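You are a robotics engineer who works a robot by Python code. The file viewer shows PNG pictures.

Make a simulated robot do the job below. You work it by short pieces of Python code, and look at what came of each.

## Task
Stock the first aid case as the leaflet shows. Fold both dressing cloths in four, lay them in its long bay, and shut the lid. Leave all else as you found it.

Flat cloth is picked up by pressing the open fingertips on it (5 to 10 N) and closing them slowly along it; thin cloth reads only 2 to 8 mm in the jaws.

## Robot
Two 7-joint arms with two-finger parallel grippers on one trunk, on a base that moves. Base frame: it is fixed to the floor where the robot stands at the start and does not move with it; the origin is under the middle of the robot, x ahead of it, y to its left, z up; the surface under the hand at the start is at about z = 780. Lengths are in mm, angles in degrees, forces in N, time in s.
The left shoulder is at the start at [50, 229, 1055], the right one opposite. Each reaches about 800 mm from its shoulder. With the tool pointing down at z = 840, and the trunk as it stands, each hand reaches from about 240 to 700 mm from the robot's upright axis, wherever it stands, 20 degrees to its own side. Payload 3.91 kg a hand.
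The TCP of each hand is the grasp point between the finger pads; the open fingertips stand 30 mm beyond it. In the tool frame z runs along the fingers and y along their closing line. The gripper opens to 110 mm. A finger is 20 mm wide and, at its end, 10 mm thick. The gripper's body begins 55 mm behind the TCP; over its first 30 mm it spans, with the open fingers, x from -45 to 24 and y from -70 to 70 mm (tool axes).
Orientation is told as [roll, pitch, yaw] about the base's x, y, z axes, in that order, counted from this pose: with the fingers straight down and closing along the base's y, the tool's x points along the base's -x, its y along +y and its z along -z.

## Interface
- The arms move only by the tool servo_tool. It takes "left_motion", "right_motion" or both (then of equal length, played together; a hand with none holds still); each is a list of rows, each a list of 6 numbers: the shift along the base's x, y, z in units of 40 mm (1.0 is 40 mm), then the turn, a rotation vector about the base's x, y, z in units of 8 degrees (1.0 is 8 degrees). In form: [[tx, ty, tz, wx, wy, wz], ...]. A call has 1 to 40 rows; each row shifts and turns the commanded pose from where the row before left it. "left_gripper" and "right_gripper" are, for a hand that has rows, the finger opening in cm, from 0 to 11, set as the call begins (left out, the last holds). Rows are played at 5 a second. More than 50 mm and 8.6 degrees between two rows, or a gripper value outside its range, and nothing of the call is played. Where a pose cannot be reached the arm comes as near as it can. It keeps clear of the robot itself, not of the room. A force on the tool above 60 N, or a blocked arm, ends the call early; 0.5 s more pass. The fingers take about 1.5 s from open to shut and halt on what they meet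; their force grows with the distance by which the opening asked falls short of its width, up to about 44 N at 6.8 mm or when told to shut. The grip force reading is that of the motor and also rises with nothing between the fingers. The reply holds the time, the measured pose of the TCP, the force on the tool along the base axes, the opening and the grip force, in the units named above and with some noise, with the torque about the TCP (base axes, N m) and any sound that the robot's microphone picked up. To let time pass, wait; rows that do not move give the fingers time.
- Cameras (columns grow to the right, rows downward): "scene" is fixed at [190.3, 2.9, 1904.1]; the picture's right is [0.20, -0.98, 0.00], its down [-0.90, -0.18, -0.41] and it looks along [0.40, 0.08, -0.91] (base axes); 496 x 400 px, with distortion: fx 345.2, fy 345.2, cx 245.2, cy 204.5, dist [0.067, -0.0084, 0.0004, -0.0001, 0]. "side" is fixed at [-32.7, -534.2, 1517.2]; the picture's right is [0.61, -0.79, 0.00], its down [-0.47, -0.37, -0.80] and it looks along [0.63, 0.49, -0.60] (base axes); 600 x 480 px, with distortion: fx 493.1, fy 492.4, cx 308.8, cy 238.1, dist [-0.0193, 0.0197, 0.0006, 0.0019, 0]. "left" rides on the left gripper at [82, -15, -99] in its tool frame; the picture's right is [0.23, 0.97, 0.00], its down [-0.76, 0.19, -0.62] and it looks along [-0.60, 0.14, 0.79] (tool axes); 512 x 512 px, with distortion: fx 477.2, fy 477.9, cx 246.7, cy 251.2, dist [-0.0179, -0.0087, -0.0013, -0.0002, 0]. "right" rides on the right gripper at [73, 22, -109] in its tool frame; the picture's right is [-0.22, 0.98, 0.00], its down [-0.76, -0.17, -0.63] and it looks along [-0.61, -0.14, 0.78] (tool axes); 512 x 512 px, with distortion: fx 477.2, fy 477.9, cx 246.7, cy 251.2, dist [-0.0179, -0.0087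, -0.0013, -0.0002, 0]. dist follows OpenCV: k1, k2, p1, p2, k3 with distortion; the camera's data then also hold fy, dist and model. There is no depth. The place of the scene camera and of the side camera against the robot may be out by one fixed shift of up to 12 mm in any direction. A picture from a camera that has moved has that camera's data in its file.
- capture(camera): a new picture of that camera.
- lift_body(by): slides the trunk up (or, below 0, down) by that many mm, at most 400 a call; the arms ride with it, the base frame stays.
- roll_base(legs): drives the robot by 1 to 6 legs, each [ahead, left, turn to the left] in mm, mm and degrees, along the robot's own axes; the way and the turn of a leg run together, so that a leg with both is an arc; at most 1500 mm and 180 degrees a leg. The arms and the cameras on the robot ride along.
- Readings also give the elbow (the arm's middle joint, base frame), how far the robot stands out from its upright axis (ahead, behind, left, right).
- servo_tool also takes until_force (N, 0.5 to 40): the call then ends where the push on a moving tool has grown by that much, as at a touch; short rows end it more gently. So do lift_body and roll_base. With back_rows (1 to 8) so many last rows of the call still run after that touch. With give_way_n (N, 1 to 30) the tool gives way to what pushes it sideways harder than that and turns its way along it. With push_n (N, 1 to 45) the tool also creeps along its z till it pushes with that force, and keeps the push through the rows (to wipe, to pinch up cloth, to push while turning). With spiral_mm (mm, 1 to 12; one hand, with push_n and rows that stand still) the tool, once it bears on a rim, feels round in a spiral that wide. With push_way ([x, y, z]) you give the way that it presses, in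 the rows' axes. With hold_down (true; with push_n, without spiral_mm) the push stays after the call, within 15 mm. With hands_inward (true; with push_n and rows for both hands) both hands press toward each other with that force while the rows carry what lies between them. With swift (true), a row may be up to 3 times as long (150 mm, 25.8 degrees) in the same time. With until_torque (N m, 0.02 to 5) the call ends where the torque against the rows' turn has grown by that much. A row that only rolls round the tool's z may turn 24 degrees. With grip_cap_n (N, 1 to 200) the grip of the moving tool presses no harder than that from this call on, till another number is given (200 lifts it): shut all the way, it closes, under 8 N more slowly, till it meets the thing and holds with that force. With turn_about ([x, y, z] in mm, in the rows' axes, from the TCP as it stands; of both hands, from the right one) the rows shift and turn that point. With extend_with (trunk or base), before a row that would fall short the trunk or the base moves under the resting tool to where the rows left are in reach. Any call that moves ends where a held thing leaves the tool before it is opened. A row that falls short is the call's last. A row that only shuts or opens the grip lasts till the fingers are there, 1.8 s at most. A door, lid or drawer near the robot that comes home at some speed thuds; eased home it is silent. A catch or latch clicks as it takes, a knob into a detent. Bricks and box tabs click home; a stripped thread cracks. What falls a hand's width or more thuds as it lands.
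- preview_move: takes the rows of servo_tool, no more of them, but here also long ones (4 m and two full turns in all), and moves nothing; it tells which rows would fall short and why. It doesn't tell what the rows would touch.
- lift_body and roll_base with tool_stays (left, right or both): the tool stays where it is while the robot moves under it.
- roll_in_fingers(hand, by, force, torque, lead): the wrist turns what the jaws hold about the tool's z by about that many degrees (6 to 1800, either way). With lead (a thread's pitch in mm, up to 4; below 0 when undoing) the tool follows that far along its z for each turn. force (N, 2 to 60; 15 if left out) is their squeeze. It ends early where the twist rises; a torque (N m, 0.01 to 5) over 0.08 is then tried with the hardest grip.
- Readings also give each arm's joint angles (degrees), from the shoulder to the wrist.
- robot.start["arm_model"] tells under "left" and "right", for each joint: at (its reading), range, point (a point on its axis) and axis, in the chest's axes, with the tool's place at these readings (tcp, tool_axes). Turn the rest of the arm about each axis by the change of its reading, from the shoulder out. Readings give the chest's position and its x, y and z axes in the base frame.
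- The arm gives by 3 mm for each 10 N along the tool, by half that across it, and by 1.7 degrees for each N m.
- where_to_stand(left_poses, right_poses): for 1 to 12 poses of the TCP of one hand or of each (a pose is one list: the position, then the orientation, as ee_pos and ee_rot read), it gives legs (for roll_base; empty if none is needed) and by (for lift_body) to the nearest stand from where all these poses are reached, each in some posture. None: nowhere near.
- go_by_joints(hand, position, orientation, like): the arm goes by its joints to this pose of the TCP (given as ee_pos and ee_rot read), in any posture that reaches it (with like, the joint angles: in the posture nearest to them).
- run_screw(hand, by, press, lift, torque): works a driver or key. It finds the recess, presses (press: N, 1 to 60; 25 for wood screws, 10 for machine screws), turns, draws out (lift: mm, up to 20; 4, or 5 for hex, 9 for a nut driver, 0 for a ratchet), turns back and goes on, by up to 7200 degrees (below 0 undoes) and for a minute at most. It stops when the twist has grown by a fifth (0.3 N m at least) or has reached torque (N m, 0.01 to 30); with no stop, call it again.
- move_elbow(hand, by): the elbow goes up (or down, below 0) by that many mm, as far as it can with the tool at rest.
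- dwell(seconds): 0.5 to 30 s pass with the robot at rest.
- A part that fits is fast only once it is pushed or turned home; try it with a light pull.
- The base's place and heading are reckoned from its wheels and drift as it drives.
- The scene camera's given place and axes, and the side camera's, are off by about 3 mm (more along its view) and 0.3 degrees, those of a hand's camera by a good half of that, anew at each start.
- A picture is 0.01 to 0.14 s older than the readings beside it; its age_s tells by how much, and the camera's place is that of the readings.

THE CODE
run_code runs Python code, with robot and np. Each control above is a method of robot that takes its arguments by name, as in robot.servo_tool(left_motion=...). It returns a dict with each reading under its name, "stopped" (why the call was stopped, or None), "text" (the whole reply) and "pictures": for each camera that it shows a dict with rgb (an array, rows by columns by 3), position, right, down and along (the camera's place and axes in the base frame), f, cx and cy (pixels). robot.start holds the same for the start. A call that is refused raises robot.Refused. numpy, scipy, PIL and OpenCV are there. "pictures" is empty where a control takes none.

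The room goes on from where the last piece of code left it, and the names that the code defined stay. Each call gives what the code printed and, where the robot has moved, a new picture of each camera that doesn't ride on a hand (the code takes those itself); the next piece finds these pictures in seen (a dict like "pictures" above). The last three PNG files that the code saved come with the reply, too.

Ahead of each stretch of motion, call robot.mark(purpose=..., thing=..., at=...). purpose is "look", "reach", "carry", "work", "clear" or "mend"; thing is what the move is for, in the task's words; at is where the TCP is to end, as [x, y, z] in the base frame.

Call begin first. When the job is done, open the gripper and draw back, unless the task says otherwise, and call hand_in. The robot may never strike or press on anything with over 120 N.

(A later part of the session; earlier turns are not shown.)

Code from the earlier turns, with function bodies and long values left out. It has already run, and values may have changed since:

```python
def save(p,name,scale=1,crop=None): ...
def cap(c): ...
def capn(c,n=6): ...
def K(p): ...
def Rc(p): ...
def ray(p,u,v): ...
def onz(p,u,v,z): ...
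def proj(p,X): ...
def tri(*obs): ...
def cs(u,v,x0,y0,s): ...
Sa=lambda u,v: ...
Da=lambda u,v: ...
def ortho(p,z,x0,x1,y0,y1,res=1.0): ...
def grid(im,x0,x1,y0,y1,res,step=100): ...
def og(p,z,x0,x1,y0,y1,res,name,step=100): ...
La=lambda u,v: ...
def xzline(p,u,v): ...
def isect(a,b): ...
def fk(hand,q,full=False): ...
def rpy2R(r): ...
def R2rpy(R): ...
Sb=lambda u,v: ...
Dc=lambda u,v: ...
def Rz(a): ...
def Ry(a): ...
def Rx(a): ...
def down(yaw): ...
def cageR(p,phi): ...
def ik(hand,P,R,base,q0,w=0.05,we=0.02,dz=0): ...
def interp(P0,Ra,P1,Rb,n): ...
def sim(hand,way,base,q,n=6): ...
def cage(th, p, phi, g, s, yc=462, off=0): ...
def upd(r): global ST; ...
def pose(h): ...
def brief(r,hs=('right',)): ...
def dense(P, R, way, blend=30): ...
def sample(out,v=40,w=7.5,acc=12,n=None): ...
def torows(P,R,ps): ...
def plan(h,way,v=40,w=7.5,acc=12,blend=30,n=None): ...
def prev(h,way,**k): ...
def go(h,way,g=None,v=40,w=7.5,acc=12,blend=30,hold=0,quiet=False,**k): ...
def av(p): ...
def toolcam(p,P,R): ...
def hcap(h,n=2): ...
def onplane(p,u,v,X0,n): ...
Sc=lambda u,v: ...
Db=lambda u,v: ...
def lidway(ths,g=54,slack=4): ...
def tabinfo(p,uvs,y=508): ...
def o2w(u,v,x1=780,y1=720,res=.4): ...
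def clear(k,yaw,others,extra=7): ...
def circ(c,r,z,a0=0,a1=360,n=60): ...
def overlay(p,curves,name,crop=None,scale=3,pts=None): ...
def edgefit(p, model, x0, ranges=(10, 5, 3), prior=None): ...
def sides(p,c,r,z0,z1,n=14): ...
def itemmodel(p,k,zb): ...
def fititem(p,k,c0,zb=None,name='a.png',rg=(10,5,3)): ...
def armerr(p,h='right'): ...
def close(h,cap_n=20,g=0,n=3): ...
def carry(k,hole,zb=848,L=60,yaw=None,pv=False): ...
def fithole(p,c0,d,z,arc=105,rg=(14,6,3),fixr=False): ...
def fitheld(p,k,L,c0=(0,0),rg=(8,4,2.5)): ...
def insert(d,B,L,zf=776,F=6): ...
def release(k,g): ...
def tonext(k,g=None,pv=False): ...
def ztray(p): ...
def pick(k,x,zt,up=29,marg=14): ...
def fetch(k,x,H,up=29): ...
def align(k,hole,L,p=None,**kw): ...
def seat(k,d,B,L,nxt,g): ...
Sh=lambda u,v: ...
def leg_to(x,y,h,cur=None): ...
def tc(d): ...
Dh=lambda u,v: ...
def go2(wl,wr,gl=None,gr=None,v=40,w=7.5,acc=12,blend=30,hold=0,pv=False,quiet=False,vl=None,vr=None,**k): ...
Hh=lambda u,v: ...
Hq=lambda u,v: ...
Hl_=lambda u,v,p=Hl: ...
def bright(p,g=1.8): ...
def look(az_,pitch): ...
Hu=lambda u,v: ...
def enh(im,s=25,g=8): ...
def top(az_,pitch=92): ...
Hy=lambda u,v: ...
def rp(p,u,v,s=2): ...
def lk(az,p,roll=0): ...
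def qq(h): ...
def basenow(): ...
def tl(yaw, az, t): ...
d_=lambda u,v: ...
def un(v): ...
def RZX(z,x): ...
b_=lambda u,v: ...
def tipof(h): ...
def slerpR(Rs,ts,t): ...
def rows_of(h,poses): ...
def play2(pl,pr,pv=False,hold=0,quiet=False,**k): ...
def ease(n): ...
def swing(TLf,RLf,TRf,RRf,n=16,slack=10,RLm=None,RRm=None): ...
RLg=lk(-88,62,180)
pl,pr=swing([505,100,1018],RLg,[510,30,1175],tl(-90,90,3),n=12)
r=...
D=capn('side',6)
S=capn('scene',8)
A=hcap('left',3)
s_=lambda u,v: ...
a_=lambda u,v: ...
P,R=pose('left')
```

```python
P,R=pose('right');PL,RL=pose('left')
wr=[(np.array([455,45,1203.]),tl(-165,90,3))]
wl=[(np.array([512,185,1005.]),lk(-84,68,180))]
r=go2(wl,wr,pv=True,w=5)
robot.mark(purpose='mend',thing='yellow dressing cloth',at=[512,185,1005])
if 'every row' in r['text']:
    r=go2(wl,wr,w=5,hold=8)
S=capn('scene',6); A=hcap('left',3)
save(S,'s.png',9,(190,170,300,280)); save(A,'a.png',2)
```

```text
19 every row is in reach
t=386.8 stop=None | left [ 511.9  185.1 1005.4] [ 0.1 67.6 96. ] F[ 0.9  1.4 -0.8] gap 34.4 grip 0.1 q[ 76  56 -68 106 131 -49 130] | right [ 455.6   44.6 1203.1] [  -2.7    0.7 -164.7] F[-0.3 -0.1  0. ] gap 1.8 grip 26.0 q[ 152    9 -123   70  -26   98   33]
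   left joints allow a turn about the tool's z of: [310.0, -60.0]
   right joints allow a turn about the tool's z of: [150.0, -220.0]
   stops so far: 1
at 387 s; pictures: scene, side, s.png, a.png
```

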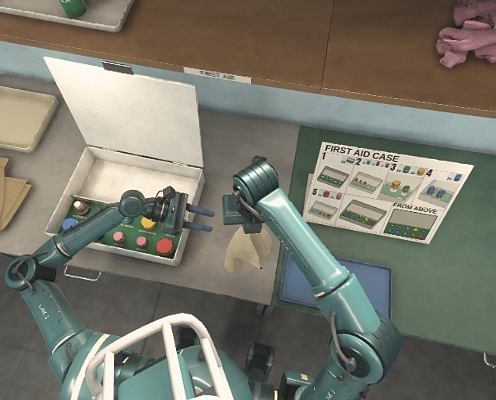

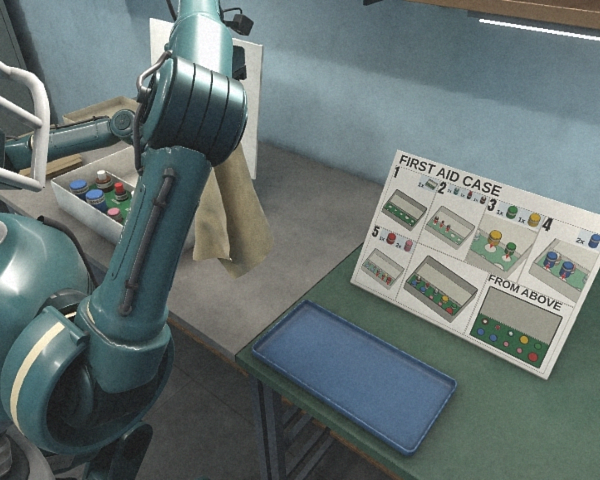

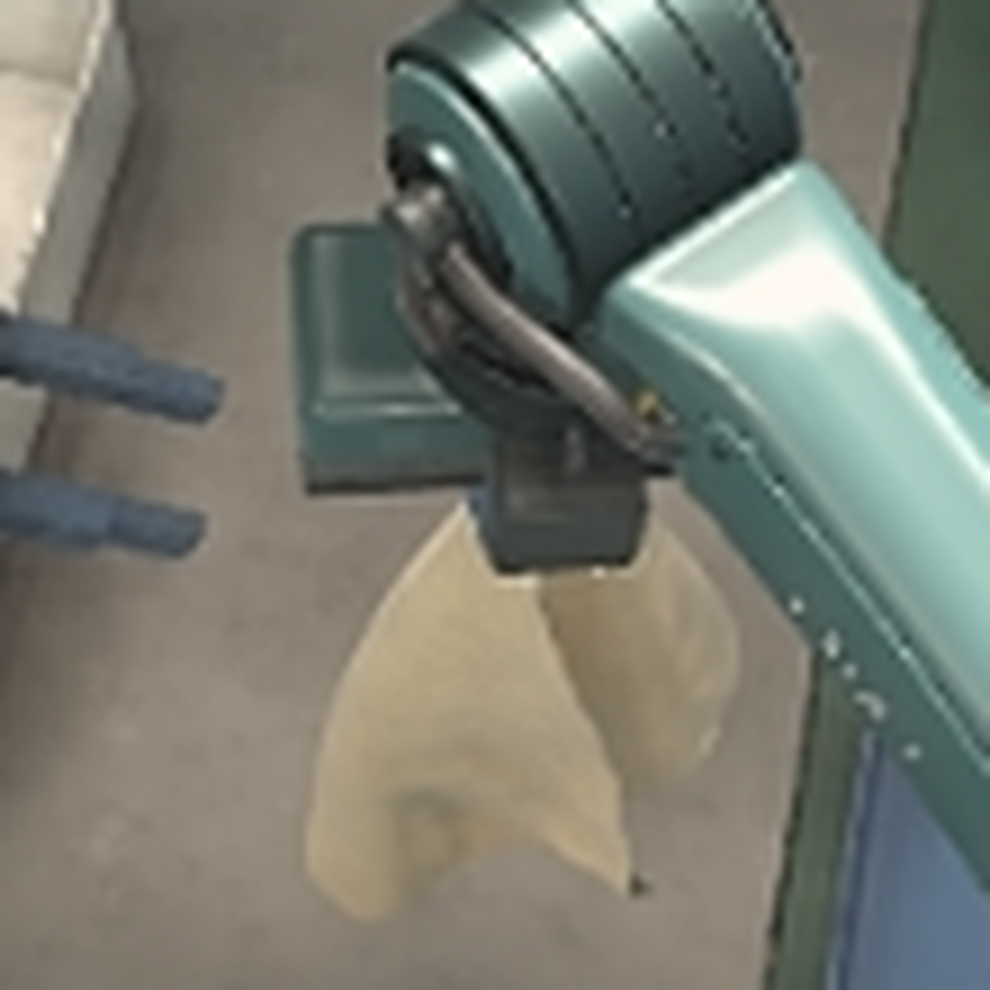

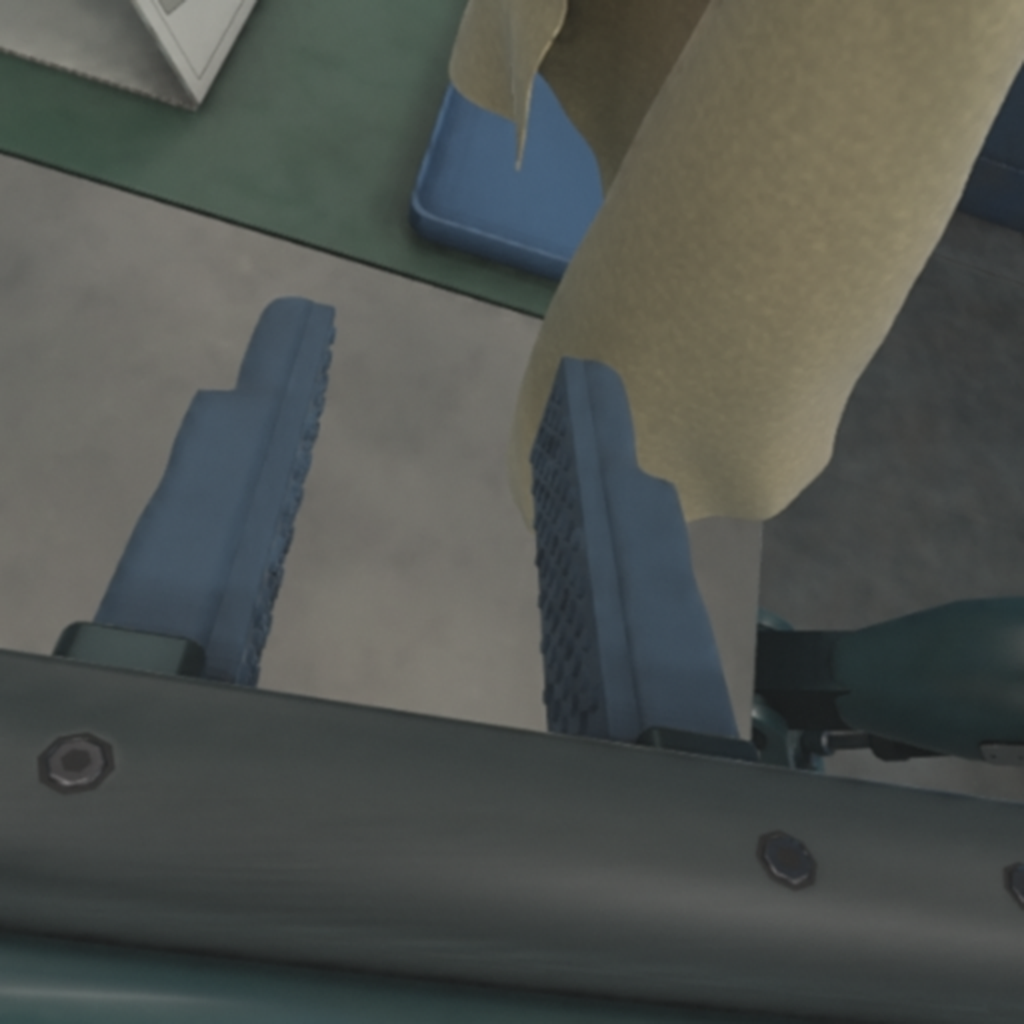

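```python
A1=hcap('left',3);B=hcap('right',3);D=capn('side',4)
save(A1,'a.png',2);save(B,'b.png',2);save(D,'d.png',5,(170,130,310,300))
o,d=ray(A1,*cs(519,170,0,0,2));P,R=pose('left');T=tipof('right')
for s in range(180,300,15):
    X=o+d*s;print(s,np.round(X),round(np.linalg.norm(X-T)),np.round(R.T@(X-P)))
```

```text
180 [ 511.  112. 1000.] 193 [23.  9. 70.]
195 [510. 100. 990.] 199 [18. 10. 84.]
210 [510.  89. 980.] 205 [13. 12. 98.]
225 [510.  77. 971.] 212 [  9.  13. 112.]
240 [509.  66. 961.] 220 [  4.  15. 126.]
255 [509.  54. 951.] 228 [ -1.  17. 140.]
270 [508.  43. 942.] 238 [ -5.  18. 155.]
285 [508.  32. 932.] 247 [-10.  20. 169.]
at 387 s; pictures: a.png, b.png, d.png
```

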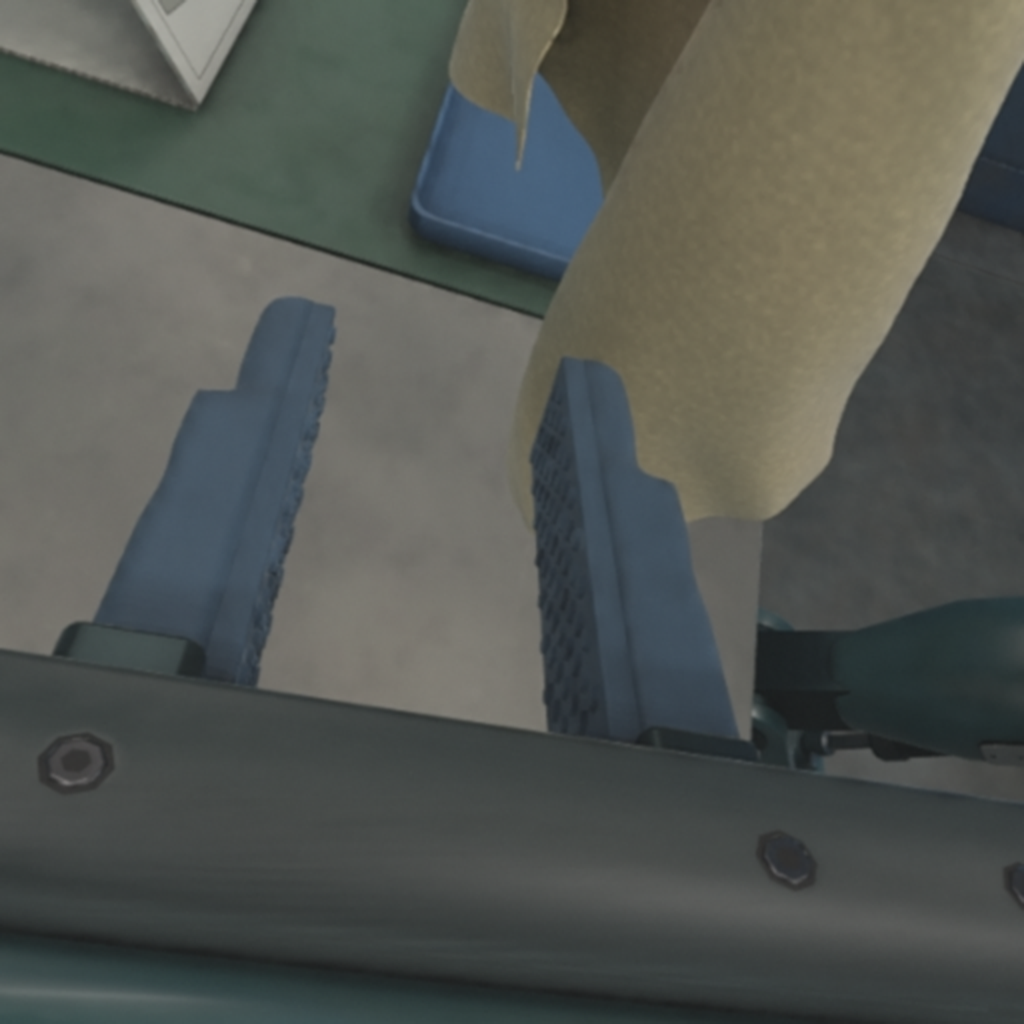

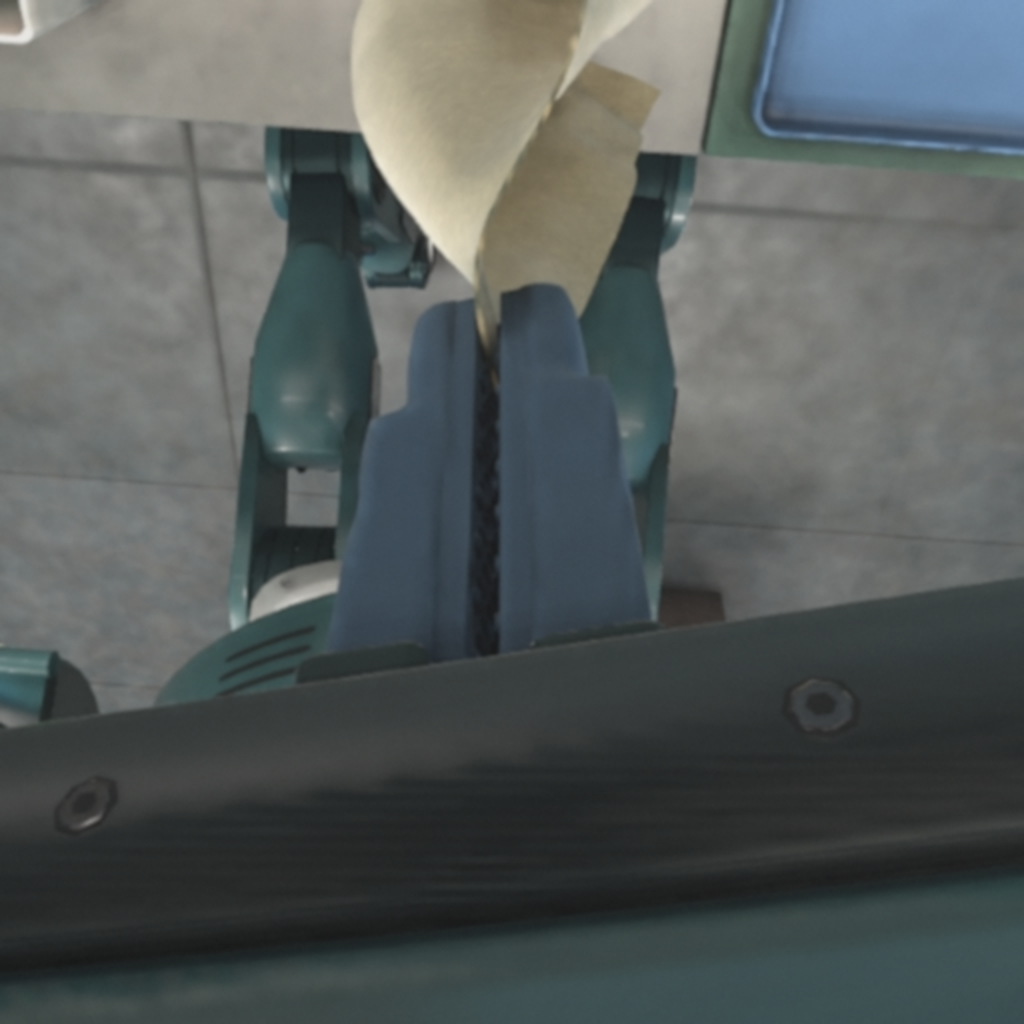

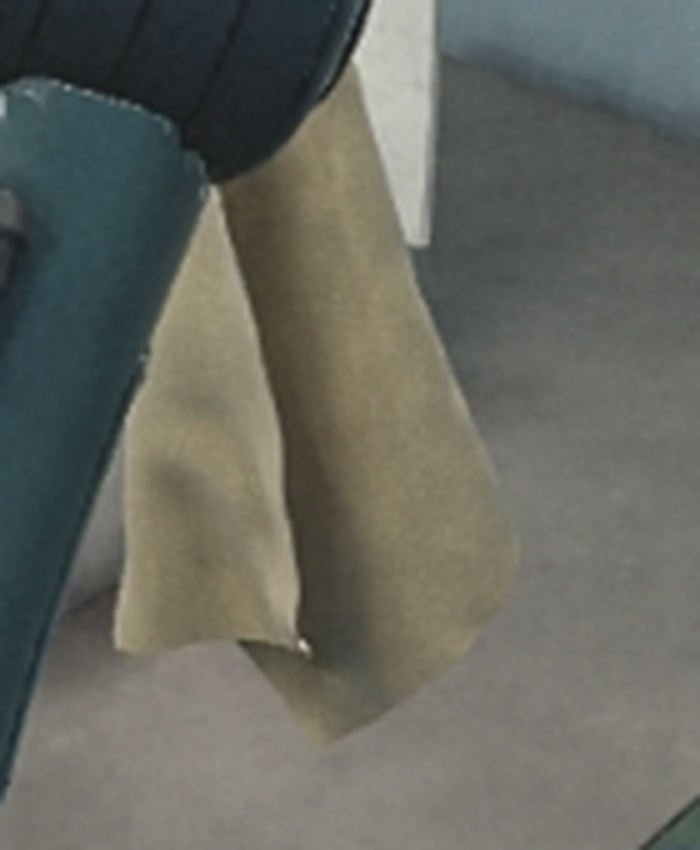

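```python
Ac=np.array([510,72,967.])
Rg=RZX([0.02,-1,-0.2],[-0.2,-0.13,1])
Ppre=Ac-Rg@[-9,0,66]
way=[(Ppre,Rg)];r=prev('left',way)
robot.mark(purpose='mend',thing='yellow dressing cloth, true corner',at=[float(x) for x in Ac])
r=go('left',way,v=20,w=5,hold=1)
A2=hcap('left',3);S=capn('scene',4)
save(A2,'a.png',2);save(S,'s.png',9,(190,170,300,280))
```

```text
6 every row is in reach
t=388.8 stop=None | left [507.1 134.9 987.9] [-45.2  74.3  44.8] F[ 1.8  1.1 -0.4] gap 34.4 grip 0.1 q[ 64  48 -61 104 136 -45 108]
   left joints allow a turn about the tool's z of: [300.0, -80.0]
   stops so far: 1
at 389 s; pictures: scene, side, a.png, s.png
```

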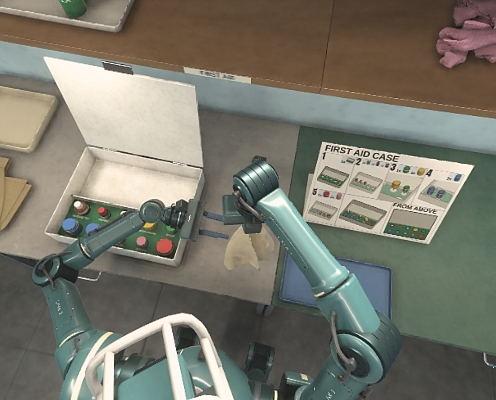

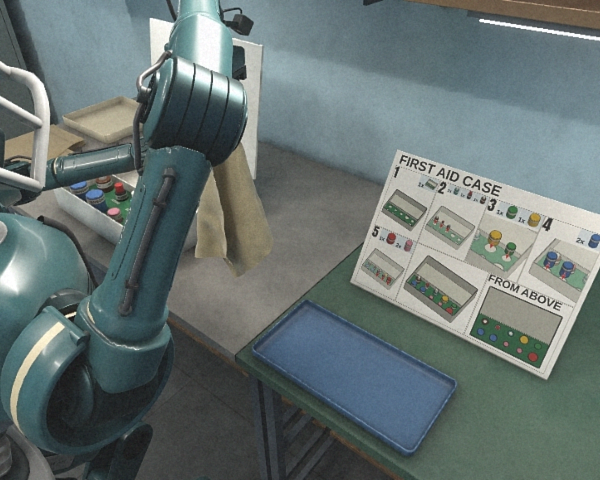

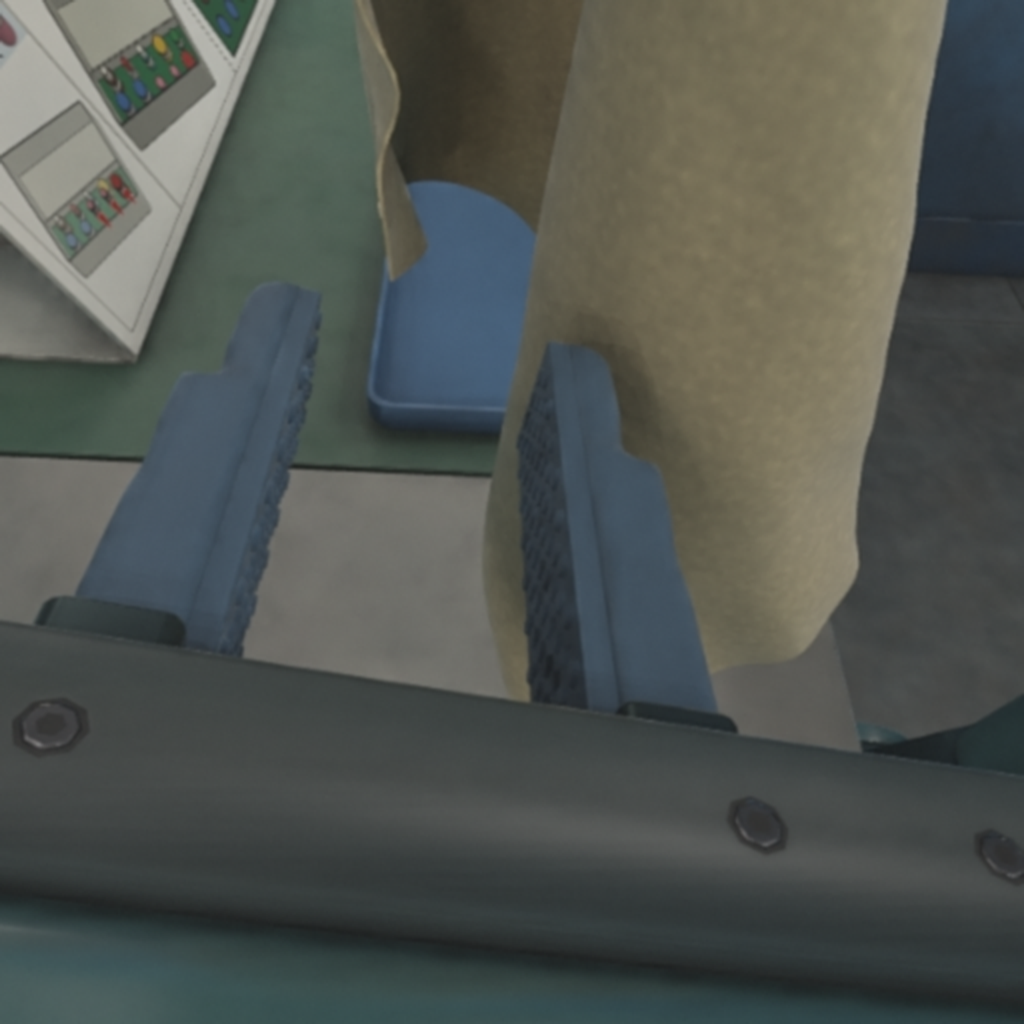

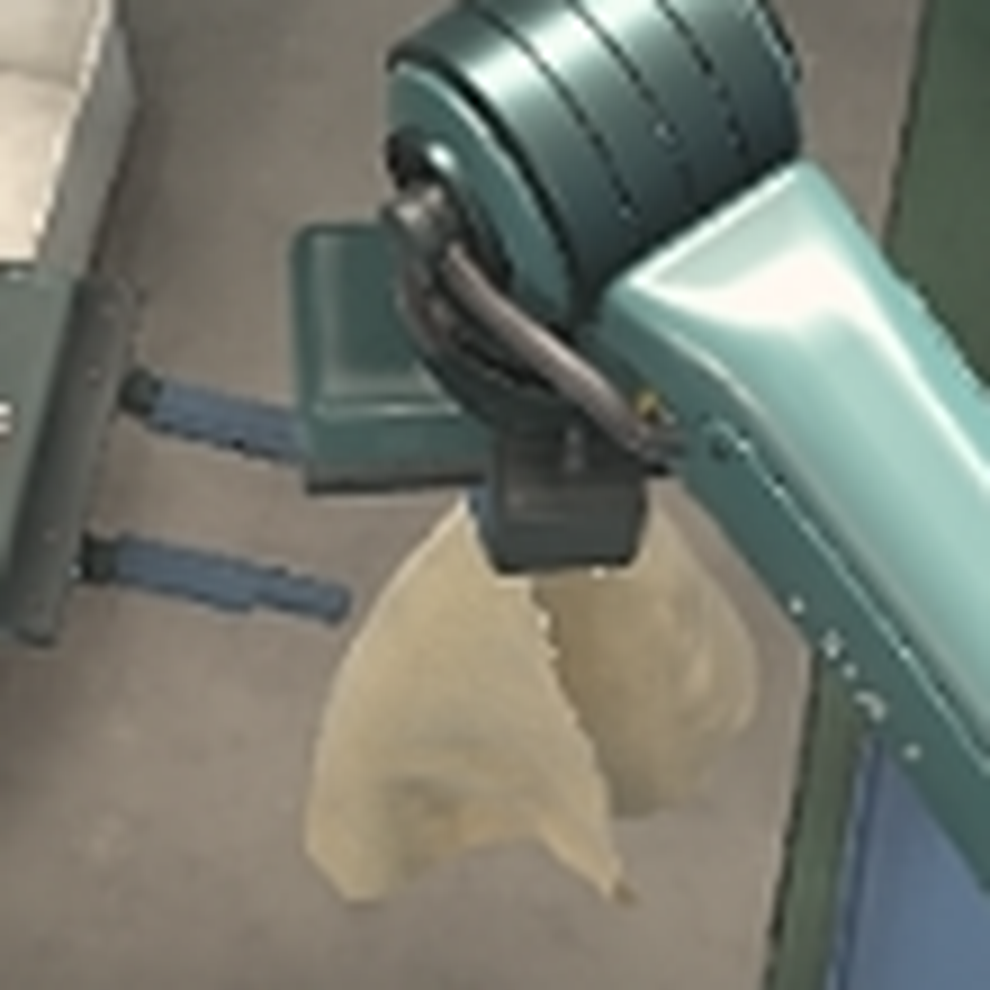

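```python
A2=hcap('left',3);D=capn('side',4)
save(A2,'a.png',3,(100,0,400,300));save(D,'d.png',5,(170,130,310,300))
o,d=ray(A2,*cs(393,281,0,0,2));P,R=pose('left');T=tipof('right')
for s in range(160,240,10):
    X=o+d*s;print(s,np.round(X),round(np.linalg.norm(X-T)),np.round(R.T@(X-P)))
print(tri((A1,)+cs(519,170,0,0,2),(A2,)+cs(393,281,0,0,2)))
```

```text
160 [513.  92. 989.] 198 [ 9. -7. 42.]
170 [514.  84. 984.] 202 [ 4. -7. 51.]
180 [515.  76. 978.] 207 [-0. -7. 60.]
190 [516.  68. 972.] 211 [-5. -6. 69.]
200 [517.  60. 966.] 217 [-9. -6. 78.]
210 [518.  52. 960.] 222 [-13.  -6.  87.]
220 [518.  44. 954.] 228 [-18.  -6.  96.]
230 [519.  36. 948.] 234 [-22.  -6. 105.]
(array([ 510.3,  119.6, 1008.2]), [1.4, 1.4])
at 389 s; pictures: a.png, d.png
```

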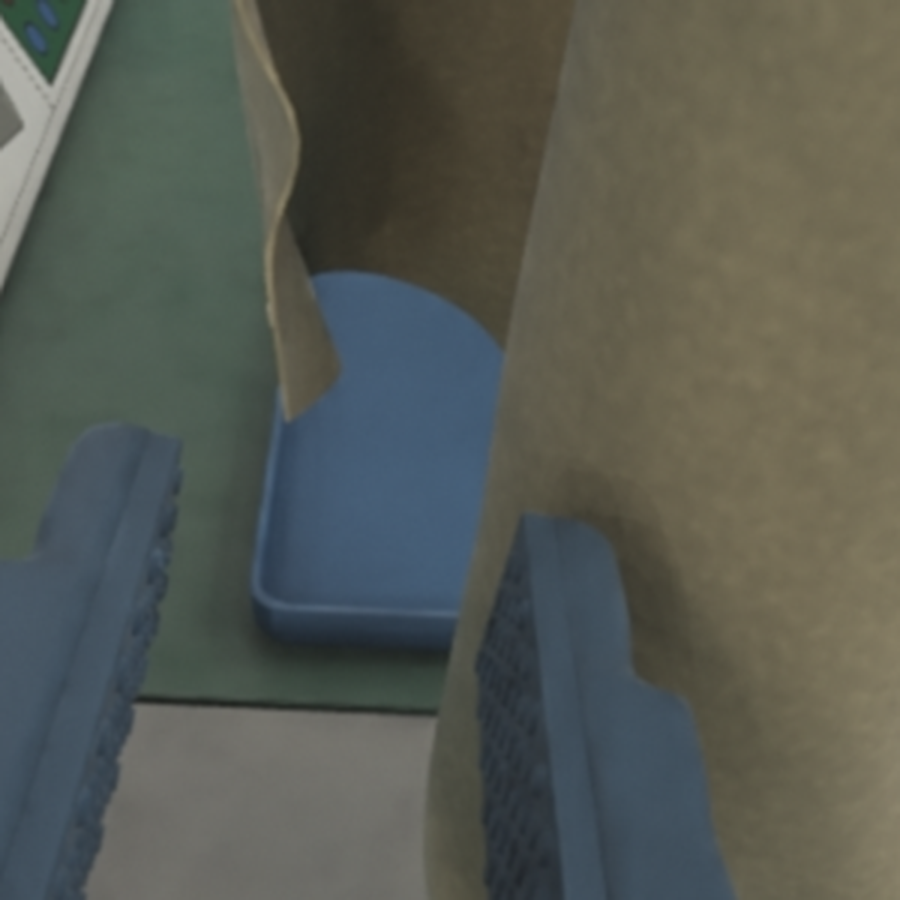

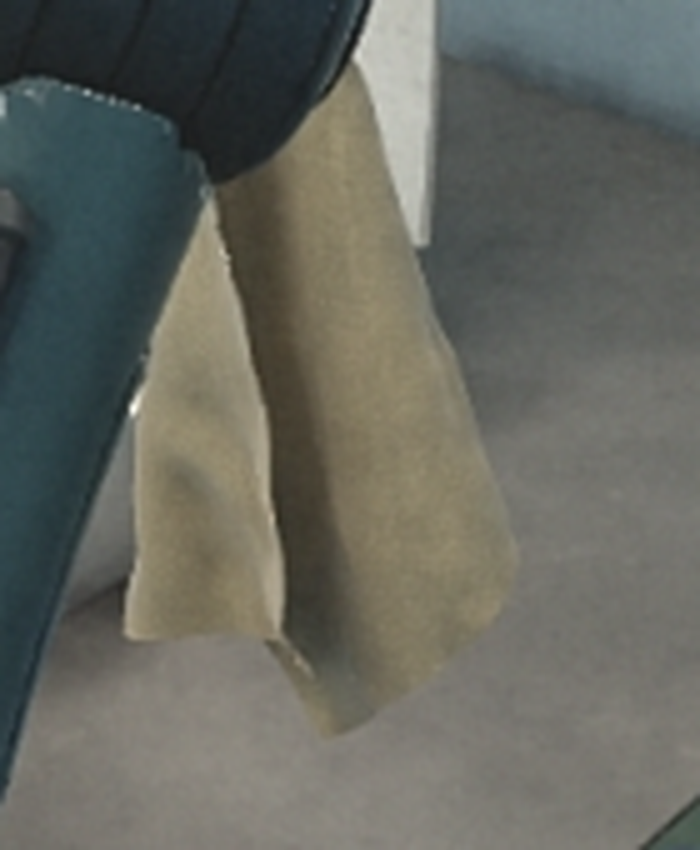

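```python
S=capn('scene',4)
X,e=tri((S,)+cs(625,900,190,170,9),(D,)+cs(315,678,170,130,5));print(X,e,np.linalg.norm(X-T-[3,2,7]))
P,R=pose('left')
r=go('left',[(P+R@[2,-8,6],R,5),(P+R@[3,-8,30],R)],g=23,v=8,hold=1)
A3=hcap('left',3);save(A3,'a.png',2)
```

```text
[428.9   8.2 930.6] [3.8, 3.8] 254.54555644603207
t=390.2 stop=None | left [514.7 104.3 986.6] [-44.9  74.4  45. ] F[ 1.7  0.9 -0.5] gap 23.4 grip 0.1 q[ 66  43 -65 102 134 -42 110]
   left joints allow a turn about the tool's z of: [300.0, -80.0]
   stops so far: 1
at 390 s; pictures: scene, side, a.png
```

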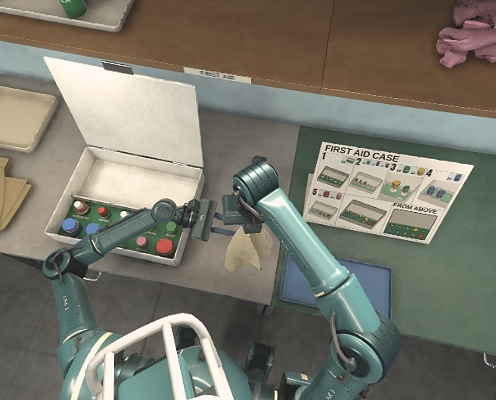

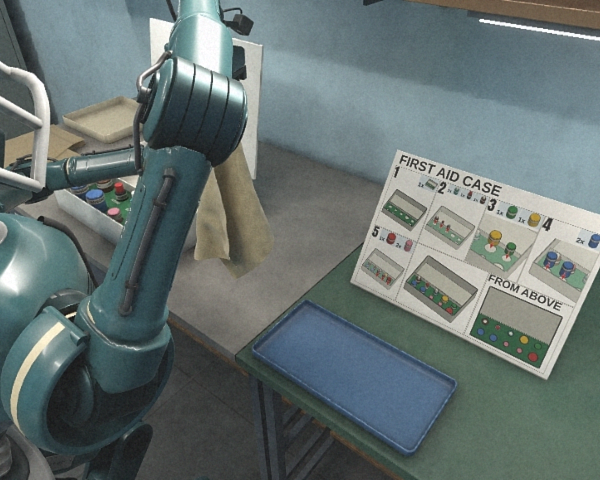

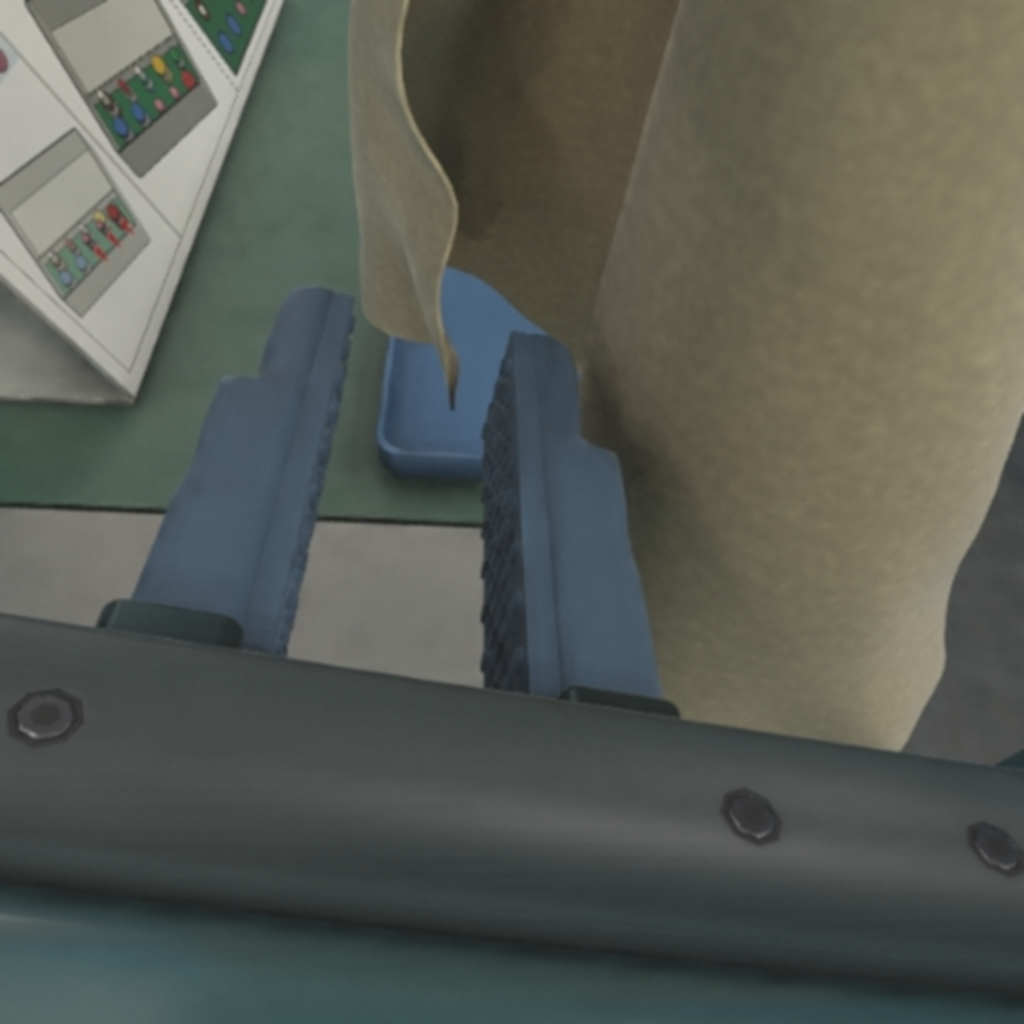

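```python
P,R=pose('left')
o1=(A1,)+cs(519,170,0,0,2);o2=(A2,)+cs(393,281,0,0,2);o3=(A3,)+cs(452,409,0,0,2)
for ob in ((o1,o3),(o2,o3)):
    X,e=tri(*ob);print(X,e,R.T@(X-P),np.linalg.norm(X-T))
o,d=ray(*o3)
for s in range(150,220,10):
    X=o+d*s;print(s,np.round(X),round(np.linalg.norm(X-T)),np.round(R.T@(X-P)))
```

```text
[509.6  59.  955.9] [0.9, 0.9] [-20.   10.   50.3] 224.34901204060236
[509.8 104.8 999.6] [1.6, 1.6] [13.4  2.4 -3. ] 191.11366860909678
150 [509.  82. 979.] 205 [-2.  6. 23.]
160 [510.  75. 972.] 210 [-8.  7. 32.]
170 [510.  68. 965.] 216 [-13.   8.  40.]
180 [510.  60. 958.] 223 [-18.   9.  49.]
190 [510.  53. 951.] 229 [-24.  10.  57.]
200 [511.  46. 944.] 236 [-29.  11.  65.]
210 [511.  39. 937.] 243 [-34.  12.  74.]
at 390 s; pictures: none, as the robot has not moved
```

```python
r=go('left',[(P+R@[-6,3,20],R)],v=7,hold=1)
A4=hcap('left',3);save(A4,'a.png',2)
```

```text
t=391.5 stop=None | left [513.   86.4 976.5] [-45.   74.4  44.9] F[ 1.8  0.7 -0.7] gap 23.4 grip 0.0 q[ 66  41 -66 102 132 -40 110]
   left joints allow a turn about the tool's z of: [290.0, -80.0]
   stops so far: 1
at 392 s; pictures: scene, side, a.png
```

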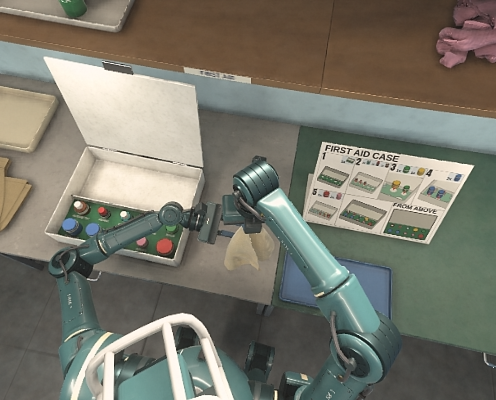

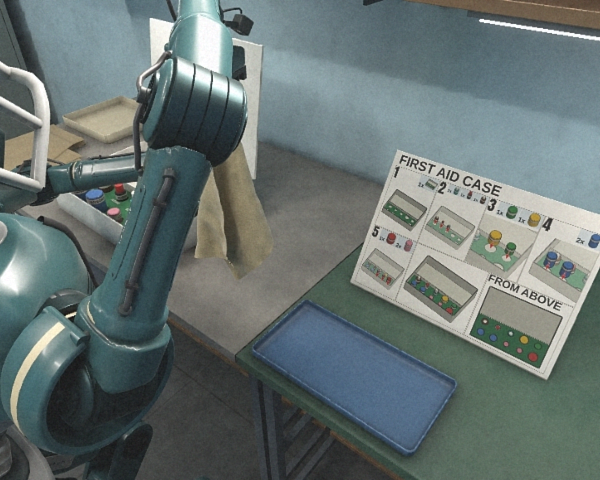

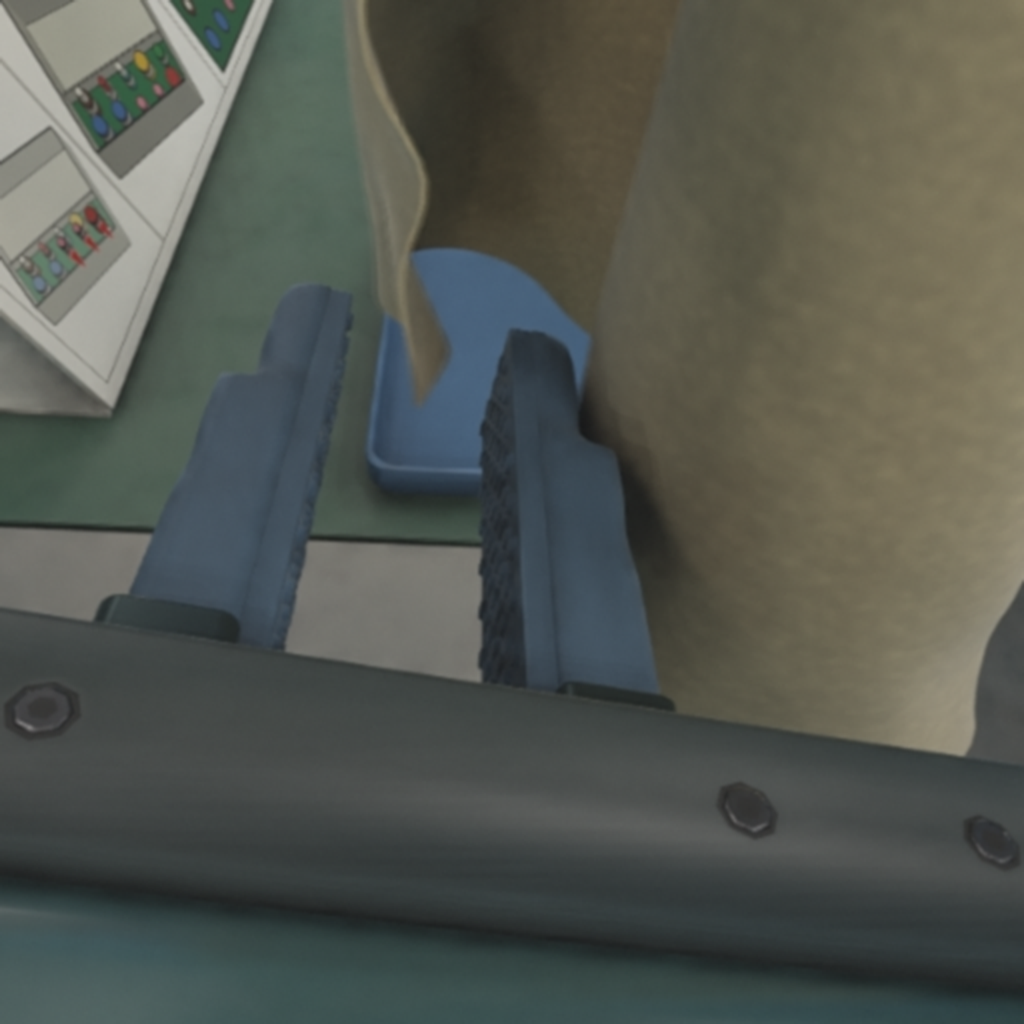

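```python
P,R=pose('left');A4=hcap('left',2)
o,d=ray(A4,*cs(420,403,0,0,2))
for s in range(150,200,10):
    X=o+d*s;print(s,np.round(X),round(np.linalg.norm(X-T)),np.round(R.T@(X-P)))
s=min(range(140,220),key=lambda s:abs(np.linalg.norm(o+d*s-T)-223));c=R.T@(o+d*s-P);print(c)
mv=c-np.array([-9,c[1],8]);print(mv)
r=go('left',[(P+R@mv,R)],v=7,hold=1)
A5=hcap('left',3);save(A5,'a.png',2)
```

```text
150 [513.  64. 969.] 213 [-3.  1. 23.]
160 [513.  57. 962.] 219 [-8.  2. 32.]
170 [514.  50. 955.] 226 [-14.   2.  40.]
180 [515.  43. 948.] 232 [-19.   3.  48.]
190 [515.  35. 942.] 239 [-24.   3.  57.]
[-11.4   2.1  36.7]
[-2.4  0.  28.7]
t=394.6 stop=None | left [514.4  58.7 968.8] [-45.   74.4  45. ] F[ 2.   1.1 -0.4] gap 23.4 grip 0.0 q[ 66  37 -68 100 129 -37 112]
   left joints allow a turn about the tool's z of: [290.0, -80.0]
   stops so far: 1
at 395 s; pictures: scene, side, a.png
```

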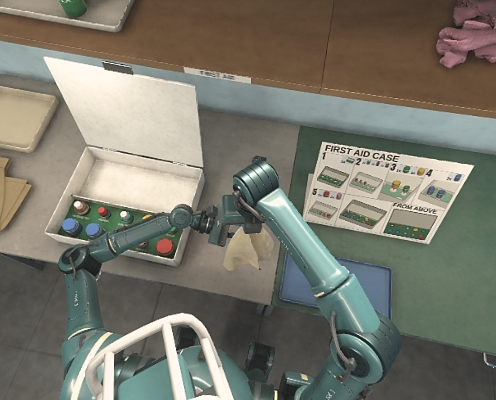

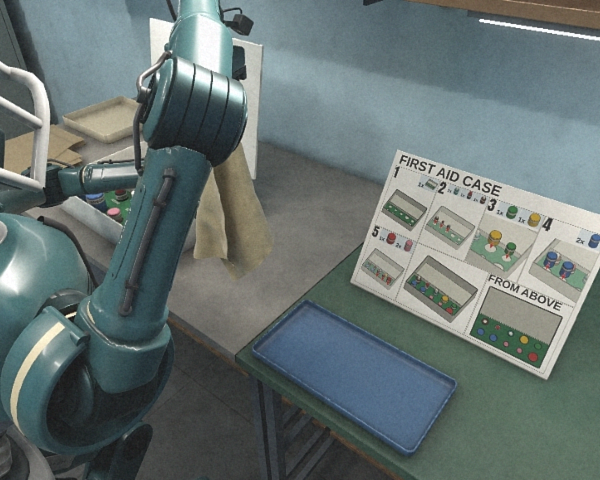

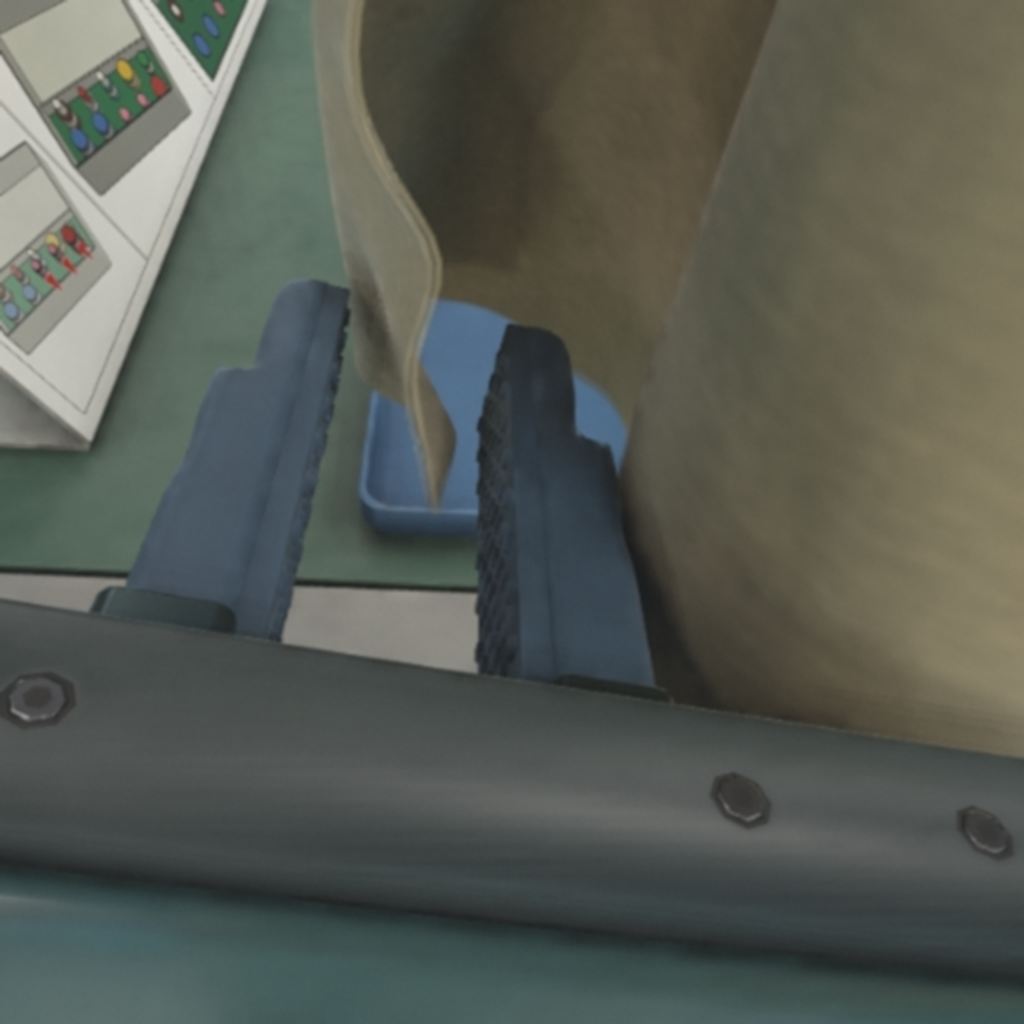

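```python
P,R=pose('left')
X,e=tri((A4,)+cs(420,403,0,0,2),(A5,)+cs(435,512,0,0,2));print(X,e,R.T@(X-P),np.linalg.norm(X-T))
c=R.T@(X-P)
if c[2]<20 and c[0]>-16:
    r=close('left',30,0,4)
A5b=hcap('left',3);save(A5b,'a.png',2)
```

```text
[510.   76.2 980.9] [1.6, 1.6] [  9.2   2.3 -19.6] 202.15377944319889
t=397.0 stop=None | left [514.3  58.6 968.7] [-45.   74.4  45. ] F[ 1.7  1.1 -0.7] gap 1.8 grip 26.8 q[ 66  37 -68 100 129 -37 112]
   left joints allow a turn about the tool's z of: [290.0, -80.0]
   stops so far: 1
at 397 s; pictures: scene, side, a.png
```

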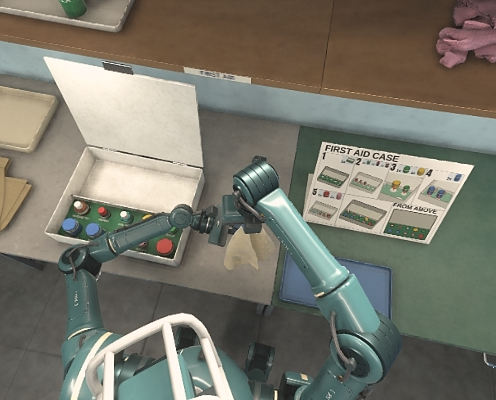

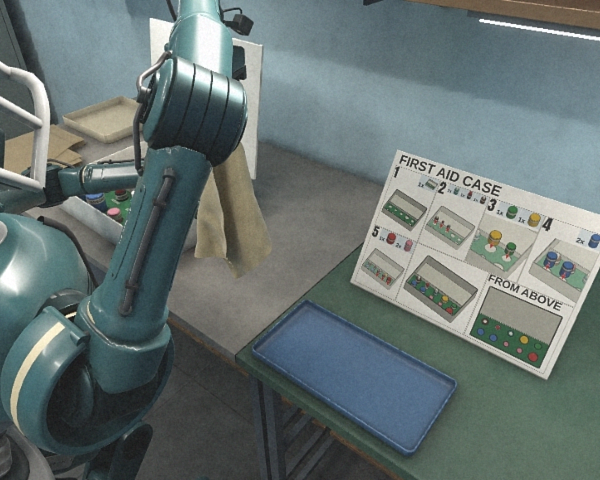

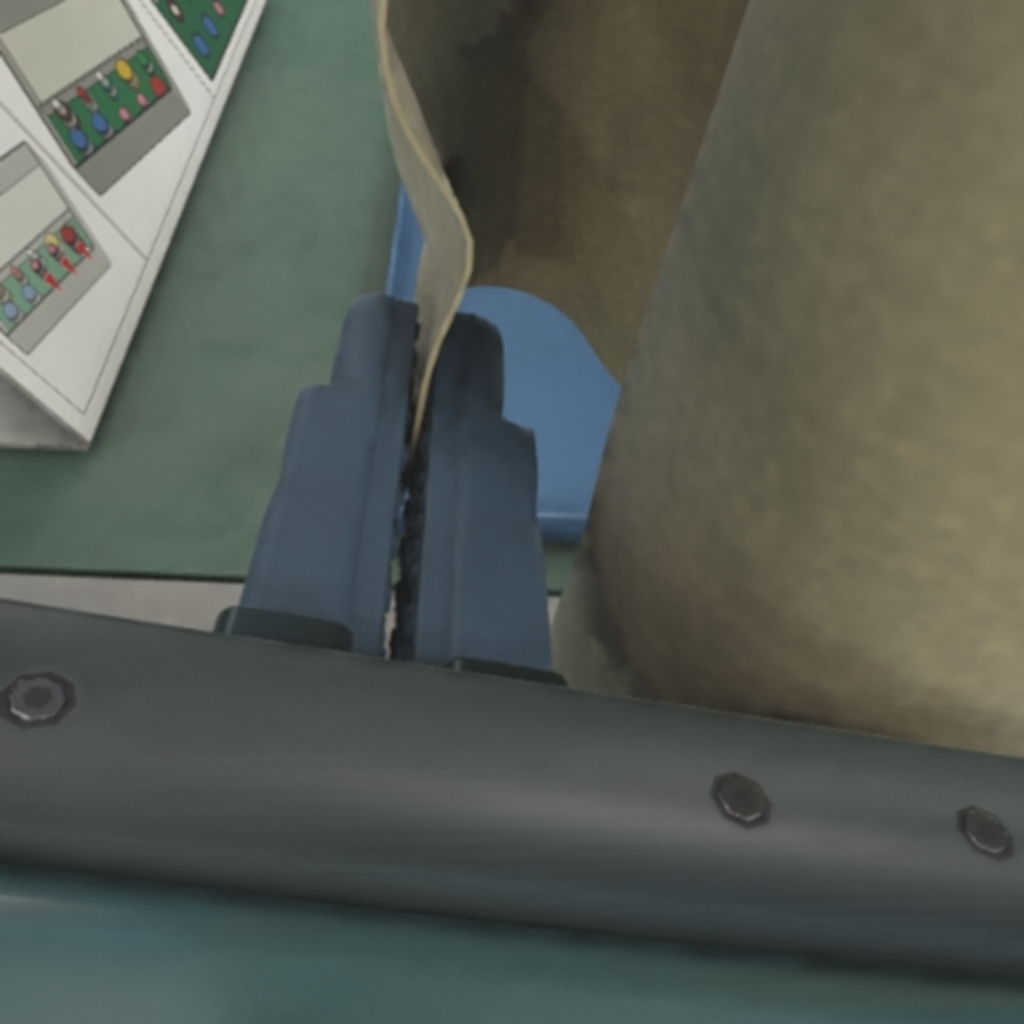

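```python
print(np.linalg.norm(tipof('left')-tipof('right')))
RLf=tl(90,-90,12);RRf=tl(-90,90,20)
pl,pr=swing([470,188,1075],RLf,[470,-14,1075],RRf,n=17,slack=22)
r=play2(pl,pr,pv=True)
robot.mark(purpose='work',thing='yellow dressing cloth',at=[float(x) for x in pl[-1][0]])
if 'every row' in r['text']:
    r=play2(pl,pr,hold=4)
S=capn('scene',6); D=capn('side',4); B=hcap('right',2); A=hcap('left',2)
save(S,'s.png',9,(170,175,300,295)); save(D,'d.png',4,(120,60,370,330)); save(np.hstack([A['rgb'],B['rgb']]),'b.png',1.5)
```

```text
219.08902219595123
17 [14.8  5.6] every row is in reach
t=401.3 stop=None | left [ 469.8  194.4 1104.5] [-0.2 12.  89.8] F[-2.6  2.1 -1.6] gap 1.8 grip 26.4 q[119  35 -86  94 121 -98 155] | right [ 469.1  -23.5 1103.2] [ -0.2  19.9 -90.1] F[ 0.2 -0.3 -0.2] gap 1.8 grip 25.7 q[ 136   38 -110   96  -42   81  -36]
   left joints allow a turn about the tool's z of: [330.0, -20.0]
   right joints allow a turn about the tool's z of: [230.0, -150.0]
   stops so far: 1
at 403 s; pictures: scene, side, s.png, d.png, b.png
```

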